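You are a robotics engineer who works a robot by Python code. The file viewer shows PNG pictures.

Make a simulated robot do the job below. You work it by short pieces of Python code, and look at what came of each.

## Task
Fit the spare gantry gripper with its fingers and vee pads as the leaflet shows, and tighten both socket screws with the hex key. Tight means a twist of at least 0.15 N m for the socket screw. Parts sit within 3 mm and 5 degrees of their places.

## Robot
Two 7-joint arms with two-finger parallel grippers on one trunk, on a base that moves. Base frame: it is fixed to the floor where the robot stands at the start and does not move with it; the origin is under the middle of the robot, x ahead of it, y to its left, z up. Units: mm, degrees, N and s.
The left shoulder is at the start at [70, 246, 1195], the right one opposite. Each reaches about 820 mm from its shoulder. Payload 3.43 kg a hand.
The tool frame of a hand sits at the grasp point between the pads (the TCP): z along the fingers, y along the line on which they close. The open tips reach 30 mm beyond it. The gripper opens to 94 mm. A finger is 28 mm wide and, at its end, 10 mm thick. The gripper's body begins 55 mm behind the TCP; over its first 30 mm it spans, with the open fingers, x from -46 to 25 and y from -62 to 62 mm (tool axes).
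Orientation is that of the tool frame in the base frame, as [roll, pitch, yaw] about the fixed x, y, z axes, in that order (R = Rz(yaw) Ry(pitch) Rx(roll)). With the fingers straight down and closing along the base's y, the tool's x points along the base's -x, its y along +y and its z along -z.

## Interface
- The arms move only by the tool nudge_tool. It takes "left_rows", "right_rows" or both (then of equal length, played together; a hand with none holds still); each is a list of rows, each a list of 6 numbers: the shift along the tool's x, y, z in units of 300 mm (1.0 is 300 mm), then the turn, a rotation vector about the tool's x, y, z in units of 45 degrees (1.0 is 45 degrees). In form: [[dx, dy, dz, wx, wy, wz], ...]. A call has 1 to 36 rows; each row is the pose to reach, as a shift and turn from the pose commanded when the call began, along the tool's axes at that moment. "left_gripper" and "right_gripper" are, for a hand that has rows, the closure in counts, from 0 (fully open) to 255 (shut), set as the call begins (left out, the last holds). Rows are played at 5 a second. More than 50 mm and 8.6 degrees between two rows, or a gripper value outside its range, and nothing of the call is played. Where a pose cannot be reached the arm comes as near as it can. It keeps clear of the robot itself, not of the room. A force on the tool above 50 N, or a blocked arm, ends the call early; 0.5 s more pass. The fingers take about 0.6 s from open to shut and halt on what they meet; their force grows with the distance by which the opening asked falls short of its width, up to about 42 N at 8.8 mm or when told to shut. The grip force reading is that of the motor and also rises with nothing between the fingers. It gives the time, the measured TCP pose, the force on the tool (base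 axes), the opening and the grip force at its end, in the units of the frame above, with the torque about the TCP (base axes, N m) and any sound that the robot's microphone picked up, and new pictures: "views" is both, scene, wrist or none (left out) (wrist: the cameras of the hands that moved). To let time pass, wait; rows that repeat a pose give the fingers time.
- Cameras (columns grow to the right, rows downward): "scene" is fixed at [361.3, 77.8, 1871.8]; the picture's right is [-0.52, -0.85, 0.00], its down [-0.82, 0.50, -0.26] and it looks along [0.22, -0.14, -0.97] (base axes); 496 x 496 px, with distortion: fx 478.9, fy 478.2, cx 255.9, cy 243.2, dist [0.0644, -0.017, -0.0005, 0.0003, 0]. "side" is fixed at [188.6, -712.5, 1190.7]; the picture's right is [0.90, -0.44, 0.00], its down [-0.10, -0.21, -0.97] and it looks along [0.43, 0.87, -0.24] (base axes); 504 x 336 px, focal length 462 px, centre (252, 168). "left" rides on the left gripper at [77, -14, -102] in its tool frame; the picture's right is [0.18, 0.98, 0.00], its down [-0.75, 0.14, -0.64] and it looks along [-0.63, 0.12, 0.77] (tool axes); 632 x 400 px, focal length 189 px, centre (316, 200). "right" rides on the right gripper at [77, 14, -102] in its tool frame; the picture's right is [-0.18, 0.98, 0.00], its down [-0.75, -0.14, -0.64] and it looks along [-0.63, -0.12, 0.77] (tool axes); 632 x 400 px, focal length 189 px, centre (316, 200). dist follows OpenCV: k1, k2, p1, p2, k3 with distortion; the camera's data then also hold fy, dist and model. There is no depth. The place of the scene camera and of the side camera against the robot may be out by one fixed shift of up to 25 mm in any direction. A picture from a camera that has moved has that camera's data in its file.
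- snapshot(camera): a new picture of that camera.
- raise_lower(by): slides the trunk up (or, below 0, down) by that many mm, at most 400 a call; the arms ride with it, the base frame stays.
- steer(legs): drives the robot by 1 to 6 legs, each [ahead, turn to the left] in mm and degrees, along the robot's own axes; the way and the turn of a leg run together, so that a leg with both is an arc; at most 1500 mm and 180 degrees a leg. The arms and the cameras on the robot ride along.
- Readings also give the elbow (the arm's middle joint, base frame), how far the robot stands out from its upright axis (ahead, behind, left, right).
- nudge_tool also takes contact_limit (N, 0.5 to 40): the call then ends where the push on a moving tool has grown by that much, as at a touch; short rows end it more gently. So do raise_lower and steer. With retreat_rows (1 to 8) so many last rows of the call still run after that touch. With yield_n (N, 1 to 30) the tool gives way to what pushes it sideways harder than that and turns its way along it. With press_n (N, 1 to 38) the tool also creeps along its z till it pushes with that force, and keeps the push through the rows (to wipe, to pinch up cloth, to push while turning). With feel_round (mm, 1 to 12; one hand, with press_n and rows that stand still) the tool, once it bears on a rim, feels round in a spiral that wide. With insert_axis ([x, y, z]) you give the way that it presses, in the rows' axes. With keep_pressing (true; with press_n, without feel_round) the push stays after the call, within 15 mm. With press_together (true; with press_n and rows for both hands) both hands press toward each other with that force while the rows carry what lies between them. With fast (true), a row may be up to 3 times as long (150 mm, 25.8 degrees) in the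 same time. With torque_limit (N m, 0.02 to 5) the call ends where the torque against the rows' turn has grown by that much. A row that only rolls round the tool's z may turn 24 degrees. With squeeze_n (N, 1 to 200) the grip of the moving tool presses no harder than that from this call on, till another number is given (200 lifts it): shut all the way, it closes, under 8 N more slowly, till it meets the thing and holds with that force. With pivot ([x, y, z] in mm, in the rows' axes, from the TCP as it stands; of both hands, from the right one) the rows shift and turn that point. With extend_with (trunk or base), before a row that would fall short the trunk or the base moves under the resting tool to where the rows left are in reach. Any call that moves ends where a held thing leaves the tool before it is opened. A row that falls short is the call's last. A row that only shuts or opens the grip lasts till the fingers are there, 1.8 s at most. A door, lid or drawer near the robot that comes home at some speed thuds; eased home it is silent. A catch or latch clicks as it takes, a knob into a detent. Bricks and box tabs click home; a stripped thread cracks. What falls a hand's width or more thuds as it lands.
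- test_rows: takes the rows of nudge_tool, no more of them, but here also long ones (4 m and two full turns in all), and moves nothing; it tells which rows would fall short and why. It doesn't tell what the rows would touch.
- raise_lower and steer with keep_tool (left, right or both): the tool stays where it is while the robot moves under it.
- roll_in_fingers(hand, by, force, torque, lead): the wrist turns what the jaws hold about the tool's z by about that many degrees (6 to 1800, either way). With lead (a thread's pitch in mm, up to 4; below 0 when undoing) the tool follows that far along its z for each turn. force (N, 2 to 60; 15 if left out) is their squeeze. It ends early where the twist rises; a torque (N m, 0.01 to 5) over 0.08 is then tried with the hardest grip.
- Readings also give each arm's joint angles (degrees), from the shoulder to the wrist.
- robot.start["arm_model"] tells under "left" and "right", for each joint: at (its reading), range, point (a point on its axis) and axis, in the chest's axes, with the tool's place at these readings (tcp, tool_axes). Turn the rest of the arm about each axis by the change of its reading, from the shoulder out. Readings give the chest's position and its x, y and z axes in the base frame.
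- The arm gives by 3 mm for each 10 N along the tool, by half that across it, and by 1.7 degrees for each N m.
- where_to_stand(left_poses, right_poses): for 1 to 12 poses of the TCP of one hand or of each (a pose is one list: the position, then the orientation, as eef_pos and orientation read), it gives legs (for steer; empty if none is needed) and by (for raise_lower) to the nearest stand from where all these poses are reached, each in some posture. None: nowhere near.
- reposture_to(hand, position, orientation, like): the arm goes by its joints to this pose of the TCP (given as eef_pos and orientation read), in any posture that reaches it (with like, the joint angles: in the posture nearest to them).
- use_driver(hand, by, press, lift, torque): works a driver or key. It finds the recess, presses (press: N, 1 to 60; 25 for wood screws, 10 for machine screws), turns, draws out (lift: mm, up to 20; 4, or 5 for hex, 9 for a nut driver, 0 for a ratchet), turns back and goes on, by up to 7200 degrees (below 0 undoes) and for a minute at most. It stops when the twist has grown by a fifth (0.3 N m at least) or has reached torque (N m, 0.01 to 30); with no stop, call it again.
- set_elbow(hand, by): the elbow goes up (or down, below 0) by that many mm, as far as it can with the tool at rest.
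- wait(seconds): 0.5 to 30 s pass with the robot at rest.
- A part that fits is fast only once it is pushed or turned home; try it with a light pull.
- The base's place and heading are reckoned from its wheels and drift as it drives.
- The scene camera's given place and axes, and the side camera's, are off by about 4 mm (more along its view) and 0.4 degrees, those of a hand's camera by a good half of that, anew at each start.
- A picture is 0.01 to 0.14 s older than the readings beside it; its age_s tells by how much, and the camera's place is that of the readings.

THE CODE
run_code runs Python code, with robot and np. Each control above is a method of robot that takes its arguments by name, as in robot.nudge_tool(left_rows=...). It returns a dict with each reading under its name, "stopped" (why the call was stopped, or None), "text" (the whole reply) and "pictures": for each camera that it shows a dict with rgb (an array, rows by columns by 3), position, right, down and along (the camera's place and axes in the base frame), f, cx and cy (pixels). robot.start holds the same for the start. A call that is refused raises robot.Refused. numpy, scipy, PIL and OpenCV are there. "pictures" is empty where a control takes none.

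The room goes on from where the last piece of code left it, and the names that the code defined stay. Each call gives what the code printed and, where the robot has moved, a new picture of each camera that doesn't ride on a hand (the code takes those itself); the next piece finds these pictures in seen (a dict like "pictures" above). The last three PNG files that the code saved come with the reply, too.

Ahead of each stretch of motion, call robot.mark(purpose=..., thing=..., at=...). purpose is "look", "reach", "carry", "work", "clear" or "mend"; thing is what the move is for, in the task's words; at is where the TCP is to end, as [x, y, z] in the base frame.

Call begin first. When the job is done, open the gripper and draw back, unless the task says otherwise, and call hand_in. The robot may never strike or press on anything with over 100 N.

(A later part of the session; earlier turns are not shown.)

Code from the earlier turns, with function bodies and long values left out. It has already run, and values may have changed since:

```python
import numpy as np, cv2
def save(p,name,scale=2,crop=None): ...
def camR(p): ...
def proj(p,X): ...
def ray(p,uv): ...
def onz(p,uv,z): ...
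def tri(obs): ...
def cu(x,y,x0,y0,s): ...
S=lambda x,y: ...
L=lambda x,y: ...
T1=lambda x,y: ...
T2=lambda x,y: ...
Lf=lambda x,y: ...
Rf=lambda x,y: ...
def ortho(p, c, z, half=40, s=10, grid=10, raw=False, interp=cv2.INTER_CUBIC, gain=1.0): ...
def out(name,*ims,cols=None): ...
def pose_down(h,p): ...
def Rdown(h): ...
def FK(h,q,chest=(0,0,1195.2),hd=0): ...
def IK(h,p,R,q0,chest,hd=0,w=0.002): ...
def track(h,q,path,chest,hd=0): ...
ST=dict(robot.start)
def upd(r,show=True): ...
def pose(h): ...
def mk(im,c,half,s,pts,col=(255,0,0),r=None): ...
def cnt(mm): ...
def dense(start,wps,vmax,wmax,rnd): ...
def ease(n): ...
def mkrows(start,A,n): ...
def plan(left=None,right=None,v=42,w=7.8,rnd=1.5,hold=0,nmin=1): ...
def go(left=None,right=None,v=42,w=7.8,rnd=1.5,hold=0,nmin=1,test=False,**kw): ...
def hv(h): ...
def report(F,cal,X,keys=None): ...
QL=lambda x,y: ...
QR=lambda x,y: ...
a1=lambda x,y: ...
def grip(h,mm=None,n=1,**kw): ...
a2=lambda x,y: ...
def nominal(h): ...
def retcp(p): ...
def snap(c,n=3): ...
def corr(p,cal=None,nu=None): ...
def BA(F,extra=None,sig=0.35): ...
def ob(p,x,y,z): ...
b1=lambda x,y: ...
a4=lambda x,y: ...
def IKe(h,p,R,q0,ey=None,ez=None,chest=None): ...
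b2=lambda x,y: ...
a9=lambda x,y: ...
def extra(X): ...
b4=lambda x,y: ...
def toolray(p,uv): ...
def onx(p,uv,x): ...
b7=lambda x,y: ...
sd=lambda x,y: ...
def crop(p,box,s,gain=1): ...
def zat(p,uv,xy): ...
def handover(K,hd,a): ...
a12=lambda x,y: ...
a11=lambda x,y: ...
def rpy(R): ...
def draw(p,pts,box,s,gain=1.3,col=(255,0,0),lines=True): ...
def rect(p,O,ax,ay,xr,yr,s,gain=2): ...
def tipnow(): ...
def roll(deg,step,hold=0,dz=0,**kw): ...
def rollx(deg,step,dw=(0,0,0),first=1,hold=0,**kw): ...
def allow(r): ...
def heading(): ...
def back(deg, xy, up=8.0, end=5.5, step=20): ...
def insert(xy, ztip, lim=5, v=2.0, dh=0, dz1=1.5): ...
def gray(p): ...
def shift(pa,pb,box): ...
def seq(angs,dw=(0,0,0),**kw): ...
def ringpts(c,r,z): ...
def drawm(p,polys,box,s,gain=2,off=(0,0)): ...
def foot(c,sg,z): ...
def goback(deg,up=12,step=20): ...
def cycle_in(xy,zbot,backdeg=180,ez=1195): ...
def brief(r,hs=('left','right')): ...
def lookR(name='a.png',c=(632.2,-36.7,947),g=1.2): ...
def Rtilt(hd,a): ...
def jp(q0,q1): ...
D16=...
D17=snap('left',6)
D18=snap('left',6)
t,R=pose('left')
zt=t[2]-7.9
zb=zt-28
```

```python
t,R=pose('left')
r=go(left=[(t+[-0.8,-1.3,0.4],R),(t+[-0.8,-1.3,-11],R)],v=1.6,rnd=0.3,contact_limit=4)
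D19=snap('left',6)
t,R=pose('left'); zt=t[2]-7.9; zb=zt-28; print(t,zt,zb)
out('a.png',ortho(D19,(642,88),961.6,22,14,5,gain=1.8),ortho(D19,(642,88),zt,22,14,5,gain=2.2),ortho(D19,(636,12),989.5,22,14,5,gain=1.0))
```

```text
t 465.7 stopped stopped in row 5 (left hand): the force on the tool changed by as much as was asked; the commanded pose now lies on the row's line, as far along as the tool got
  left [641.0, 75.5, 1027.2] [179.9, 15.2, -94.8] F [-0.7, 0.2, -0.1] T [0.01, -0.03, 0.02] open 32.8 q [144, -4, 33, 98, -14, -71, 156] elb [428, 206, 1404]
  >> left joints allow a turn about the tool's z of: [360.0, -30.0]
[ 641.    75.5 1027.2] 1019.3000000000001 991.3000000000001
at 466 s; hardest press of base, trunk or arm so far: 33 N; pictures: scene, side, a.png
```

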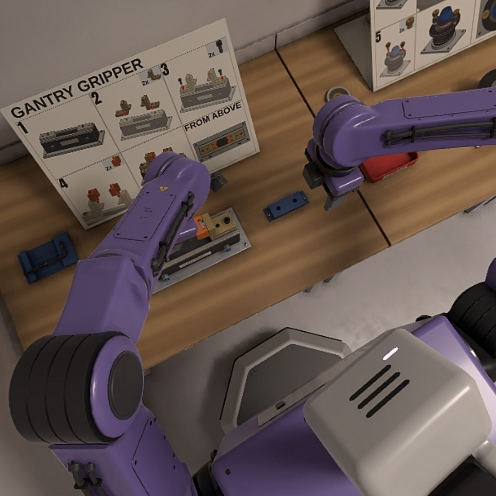

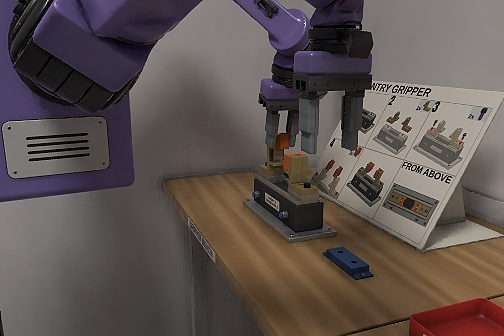

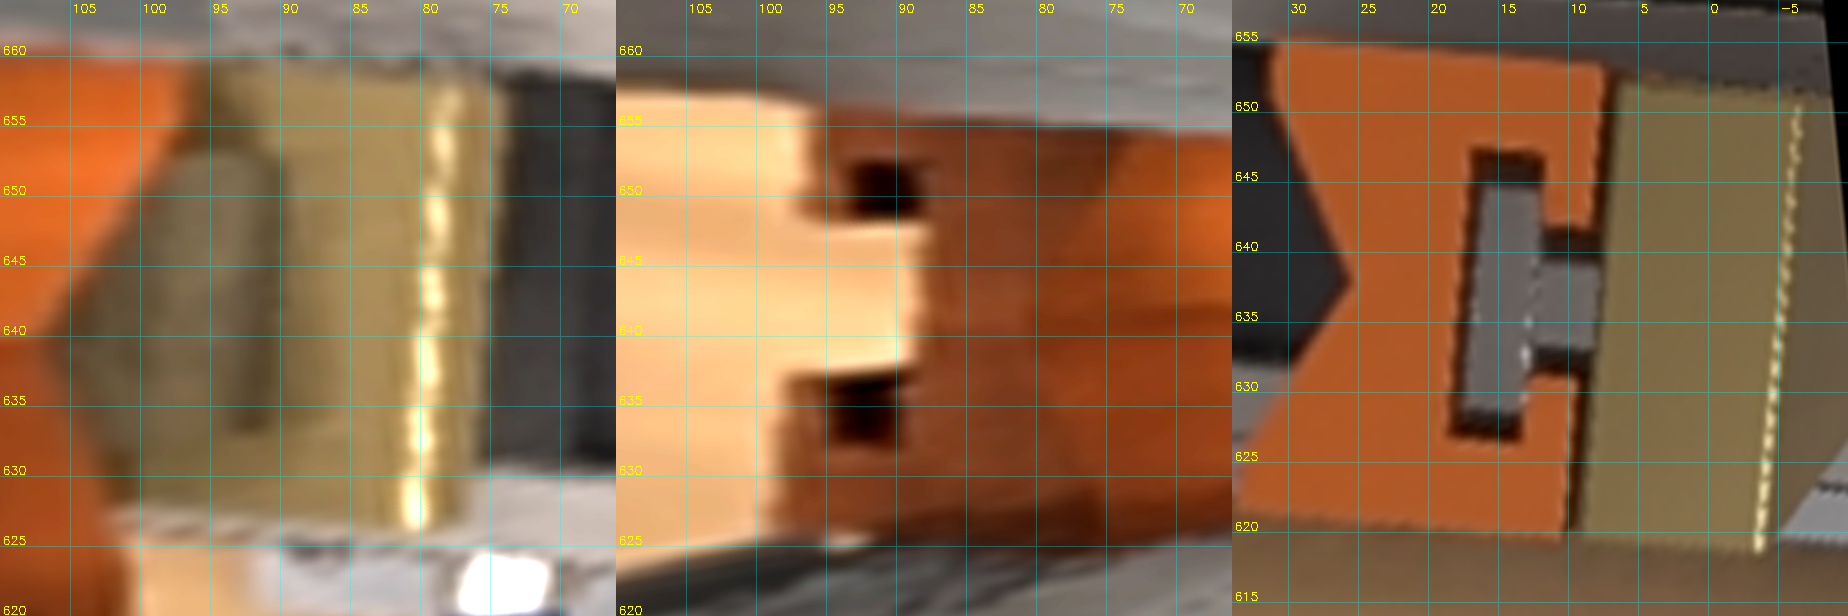

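```python
t,R=pose('left'); ax=R.T@np.array([0,0,-1.]); print(ax)
r=upd(robot.nudge_tool(left_rows=[[0.]*6]*3,press_n=14,feel_round=2.5,insert_axis=[float(x) for x in ax]),False); brief(r,['left'])
D20=snap('left',6)
t,R=pose('left'); zt=t[2]-7.9; zb=zt-28; print(t,zt,zb)
out('a.png',crop(D20,(256,100,376,220),5,1.6),ortho(D20,(642,88),zt,22,14,5,gain=2.2),ortho(D20,(636,12),989.5,22,14,5,gain=1.0))
```

```text
[ 0.26 -0.    0.97]
t 471.8 stopped stopped in row 3 (left hand): it sank and bears again, or is held from two sides; the commanded pose is now the measured one
  left [642.1, 75.5, 997.3] [179.9, 15.7, -95.0] F [-3.1, 0.4, 1.8] T [0.02, 0.0, 0.04] open 32.8 q [141, -8, 31, 98, -15, -67, 155] elb [437, 191, 1393]
  >> left joints allow a turn about the tool's z of: [360.0, -20.0]
  >> the left tool went since the first touch: [1.1, 0.9, -29.0]
[642.1  75.5 997.3] 989.4 961.4
at 472 s; hardest press of base, trunk or arm so far: 33 N; pictures: scene, side, a.png
```

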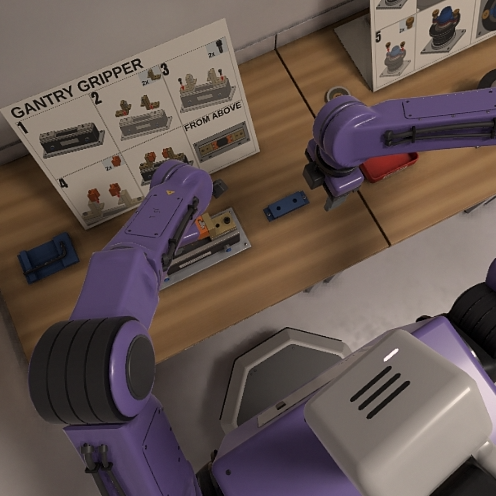

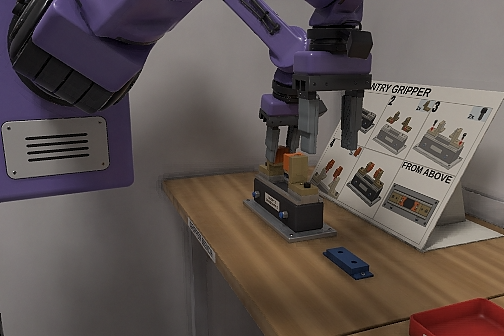

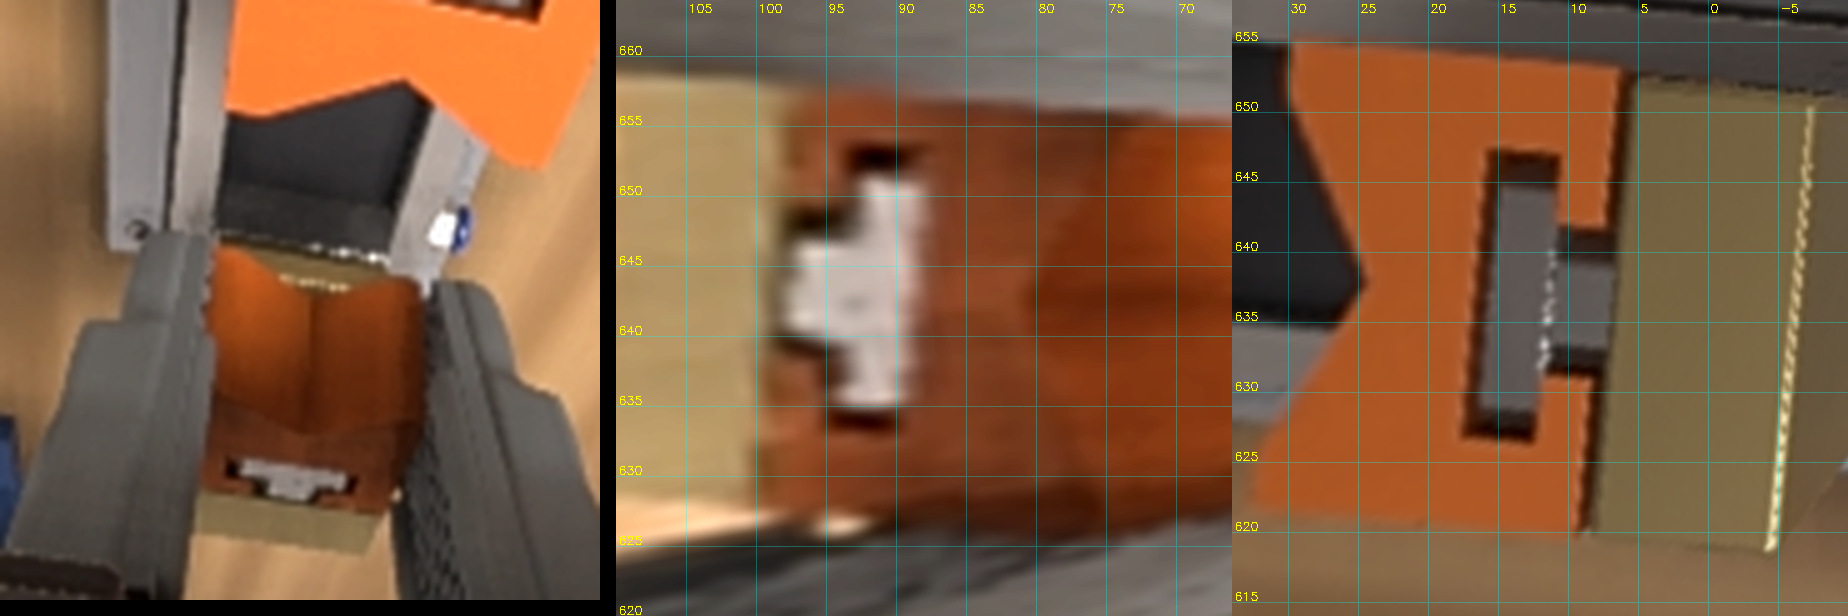

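```python
t,R=pose('left')
robot.mark(purpose="clear",thing="second vee pad",at=[642,75,1070])
kl=[[0.]*6]*2+plan(left=[(t+[0,0,73],R)],v=20)['left_rows']
r=upd(robot.nudge_tool(left_rows=kl,left_gripper=cnt(56)),False); brief(r,['left'])
D21=snap('left',6); s=snap('side',5)
out('a.png',crop(D21,(236,0,416,200),5,1.3),crop(s,(242,125,342,245),8,1.6))
q=track('left',np.array(ST['left_joint angles']),[(np.array([630,130,1095.]),Rtilt(262,10)),(np.array([600,230,1100.]),Rtilt(262,0))],np.array(ST['chest position']))
```

```text
t 474.1 stopped None
  left [643.2, 77.6, 1070.0] [-180.0, 15.7, -95.0] F [0.3, 0.5, 0.3] T [0.02, 0.02, -0.02] open 56.0 q [149, -4, 33, 97, -8, -78, 154] elb [411, 210, 1422]
  >> left joints allow a turn about the tool's z of: [360.0, -30.0]
left [ 630.  130. 1095.] err 0.0 q [155.   9.  31. 106. -12. -75. 146.] elbow [ 385.  275. 1435.]
left [ 600.  230. 1100.] err 0.0 q [165.  30.  19. 117. -17. -73. 136.] elbow [ 333.  383. 1424.]
at 474 s; hardest press of base, trunk or arm so far: 33 N; pictures: scene, side, a.png
```

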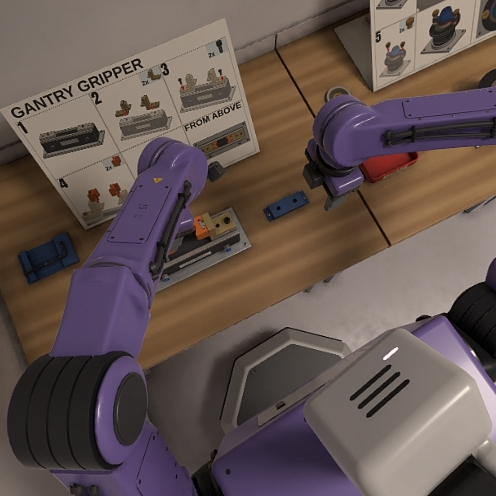

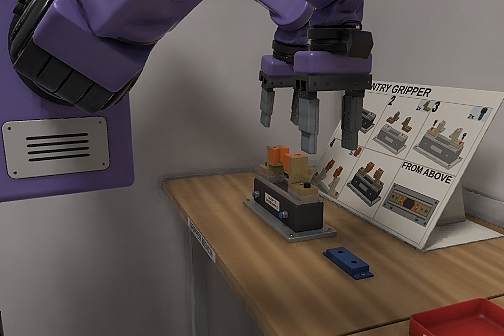

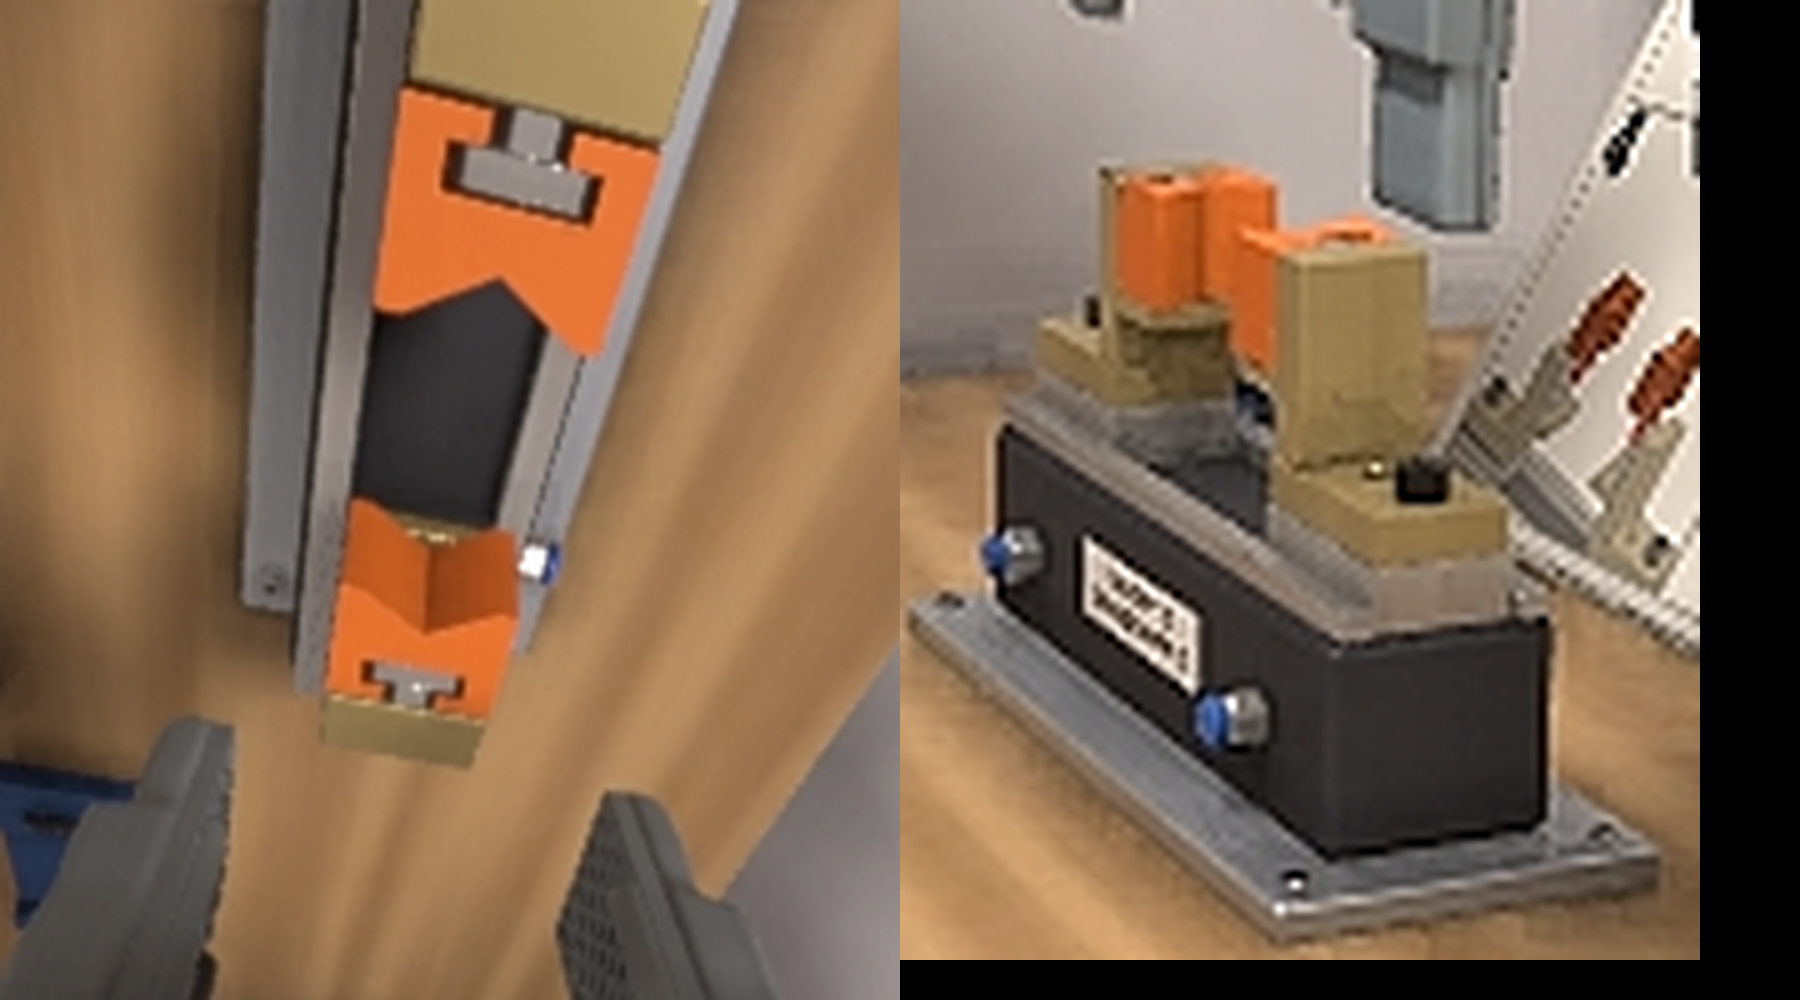

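```python
robot.mark(purpose="clear",thing="gantry gripper",at=[600,205,1105])
pathL=[(np.array([630,130,1097.]),Rtilt(263,14)),(np.array([600,205,1105.]),Rtilt(260,12))]
track('left',np.array(ST['left_joint angles']),pathL,np.array(ST['chest position']))
r=go(left=pathL,v=32,left_gripper=0)
sc=snap('scene',5); s=snap('side',5); l=snap('left',4); w=snap('right',4)
out('a.png',crop(sc,(0,10,320,310),3,1.3),crop(s,(225,70,504,300),3,1.3))
out('b.png',crop(l,(0,0,632,400),1,1.3),crop(w,(0,0,632,400),1,1.3))
```

```text
left [ 630.  130. 1097.] err 0.0 q [155.   5.  31. 105. -11. -77. 149.] elbow [ 384.  259. 1438.]
left [ 600.  205. 1105.] err 0.0 q [164.  18.  24. 117. -18. -75. 142.] elbow [ 342.  325. 1446.]
t 476.1 stopped None
  left [597.8, 203.8, 1104.6] [180.0, 11.8, -99.5] F [-0.4, -0.2, -0.8] T [-0.01, -0.01, -0.01] open 94.0 q [164, 18, 24, 118, -18, -75, 142] elb [340, 326, 1446]
  >> left joints allow a turn about the tool's z of: [360.0, -40.0]
at 476 s; hardest press of base, trunk or arm so far: 33 N; pictures: scene, side, a.png, b.png
```

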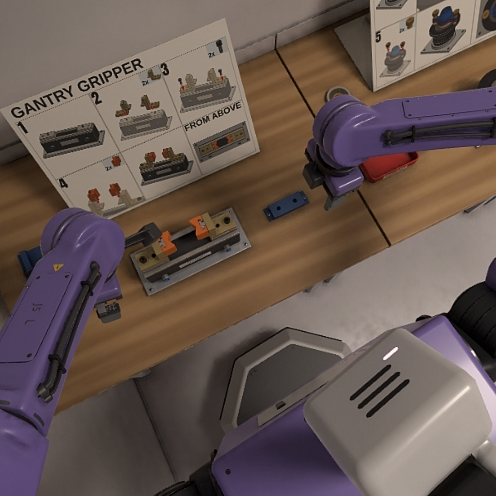

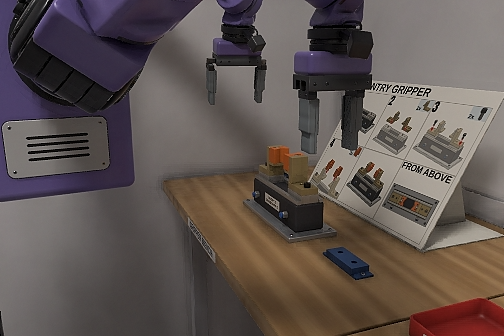

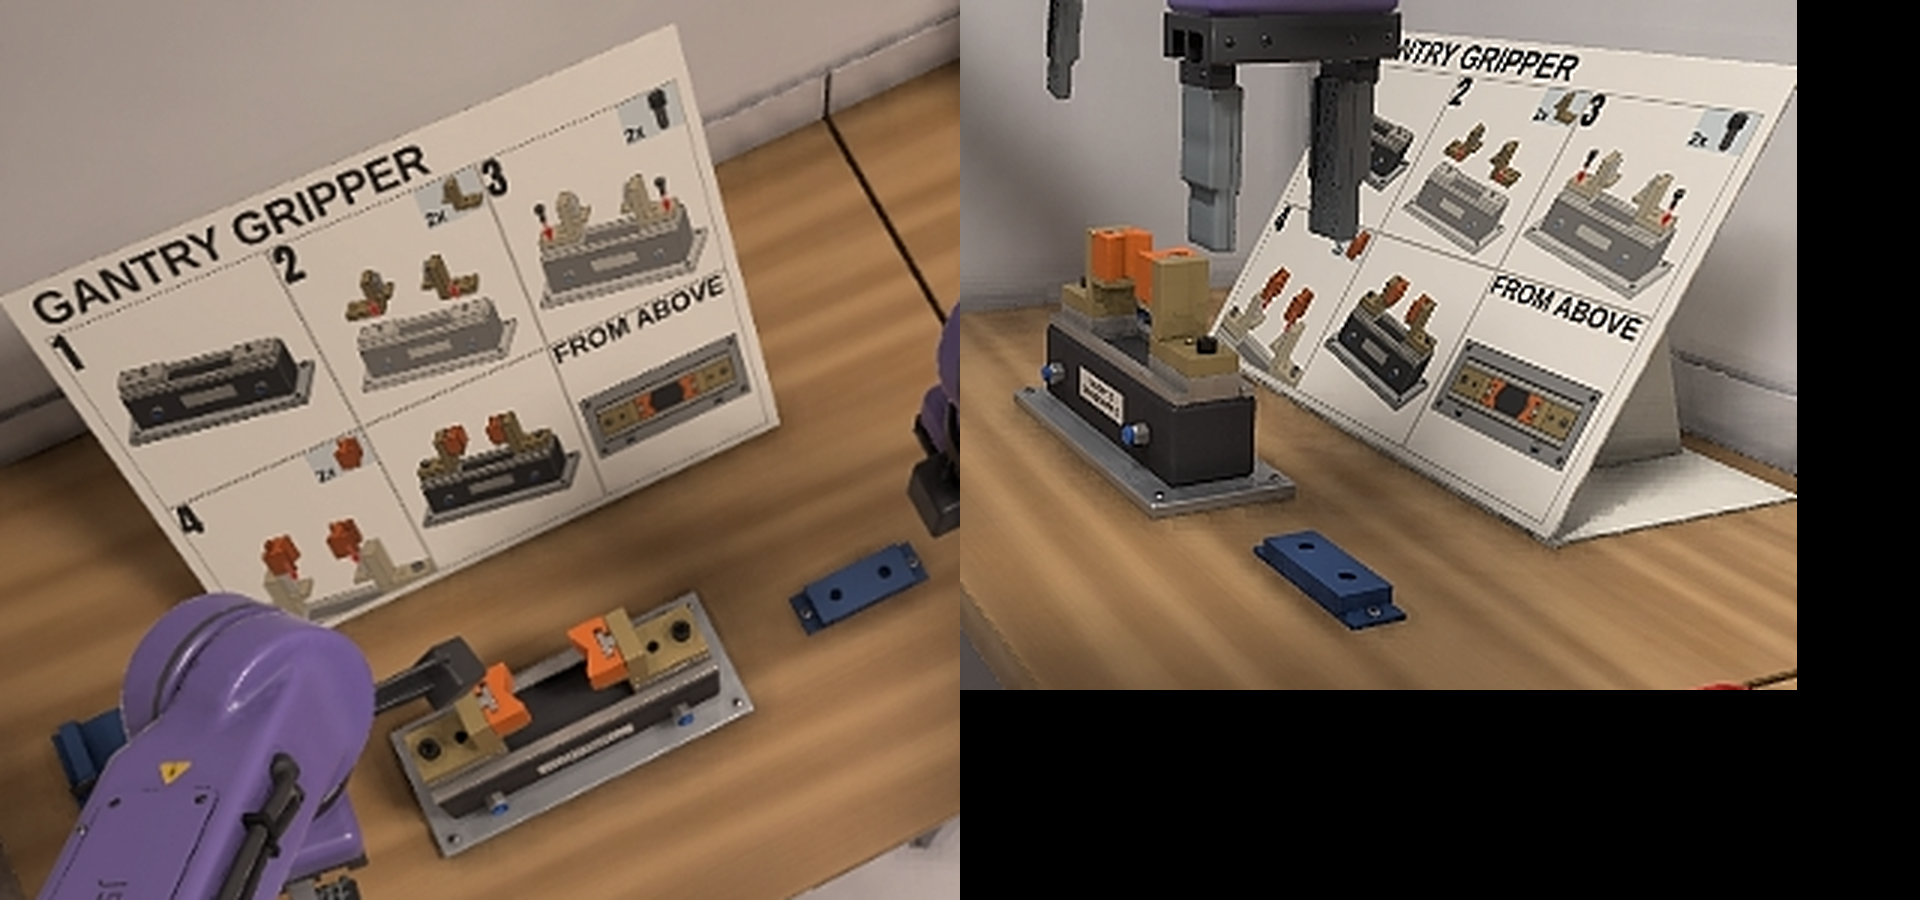

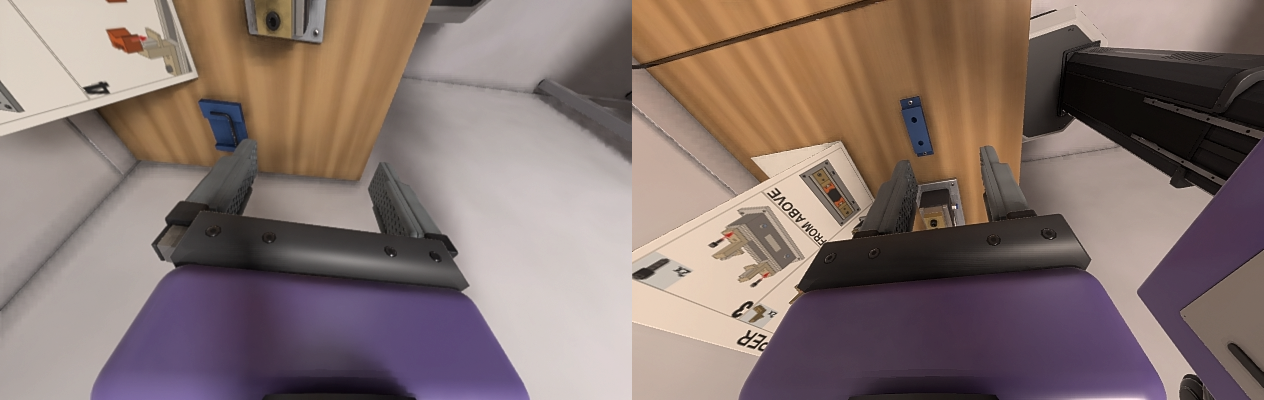

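Request:
hand_in()

```text
Handed in.
```

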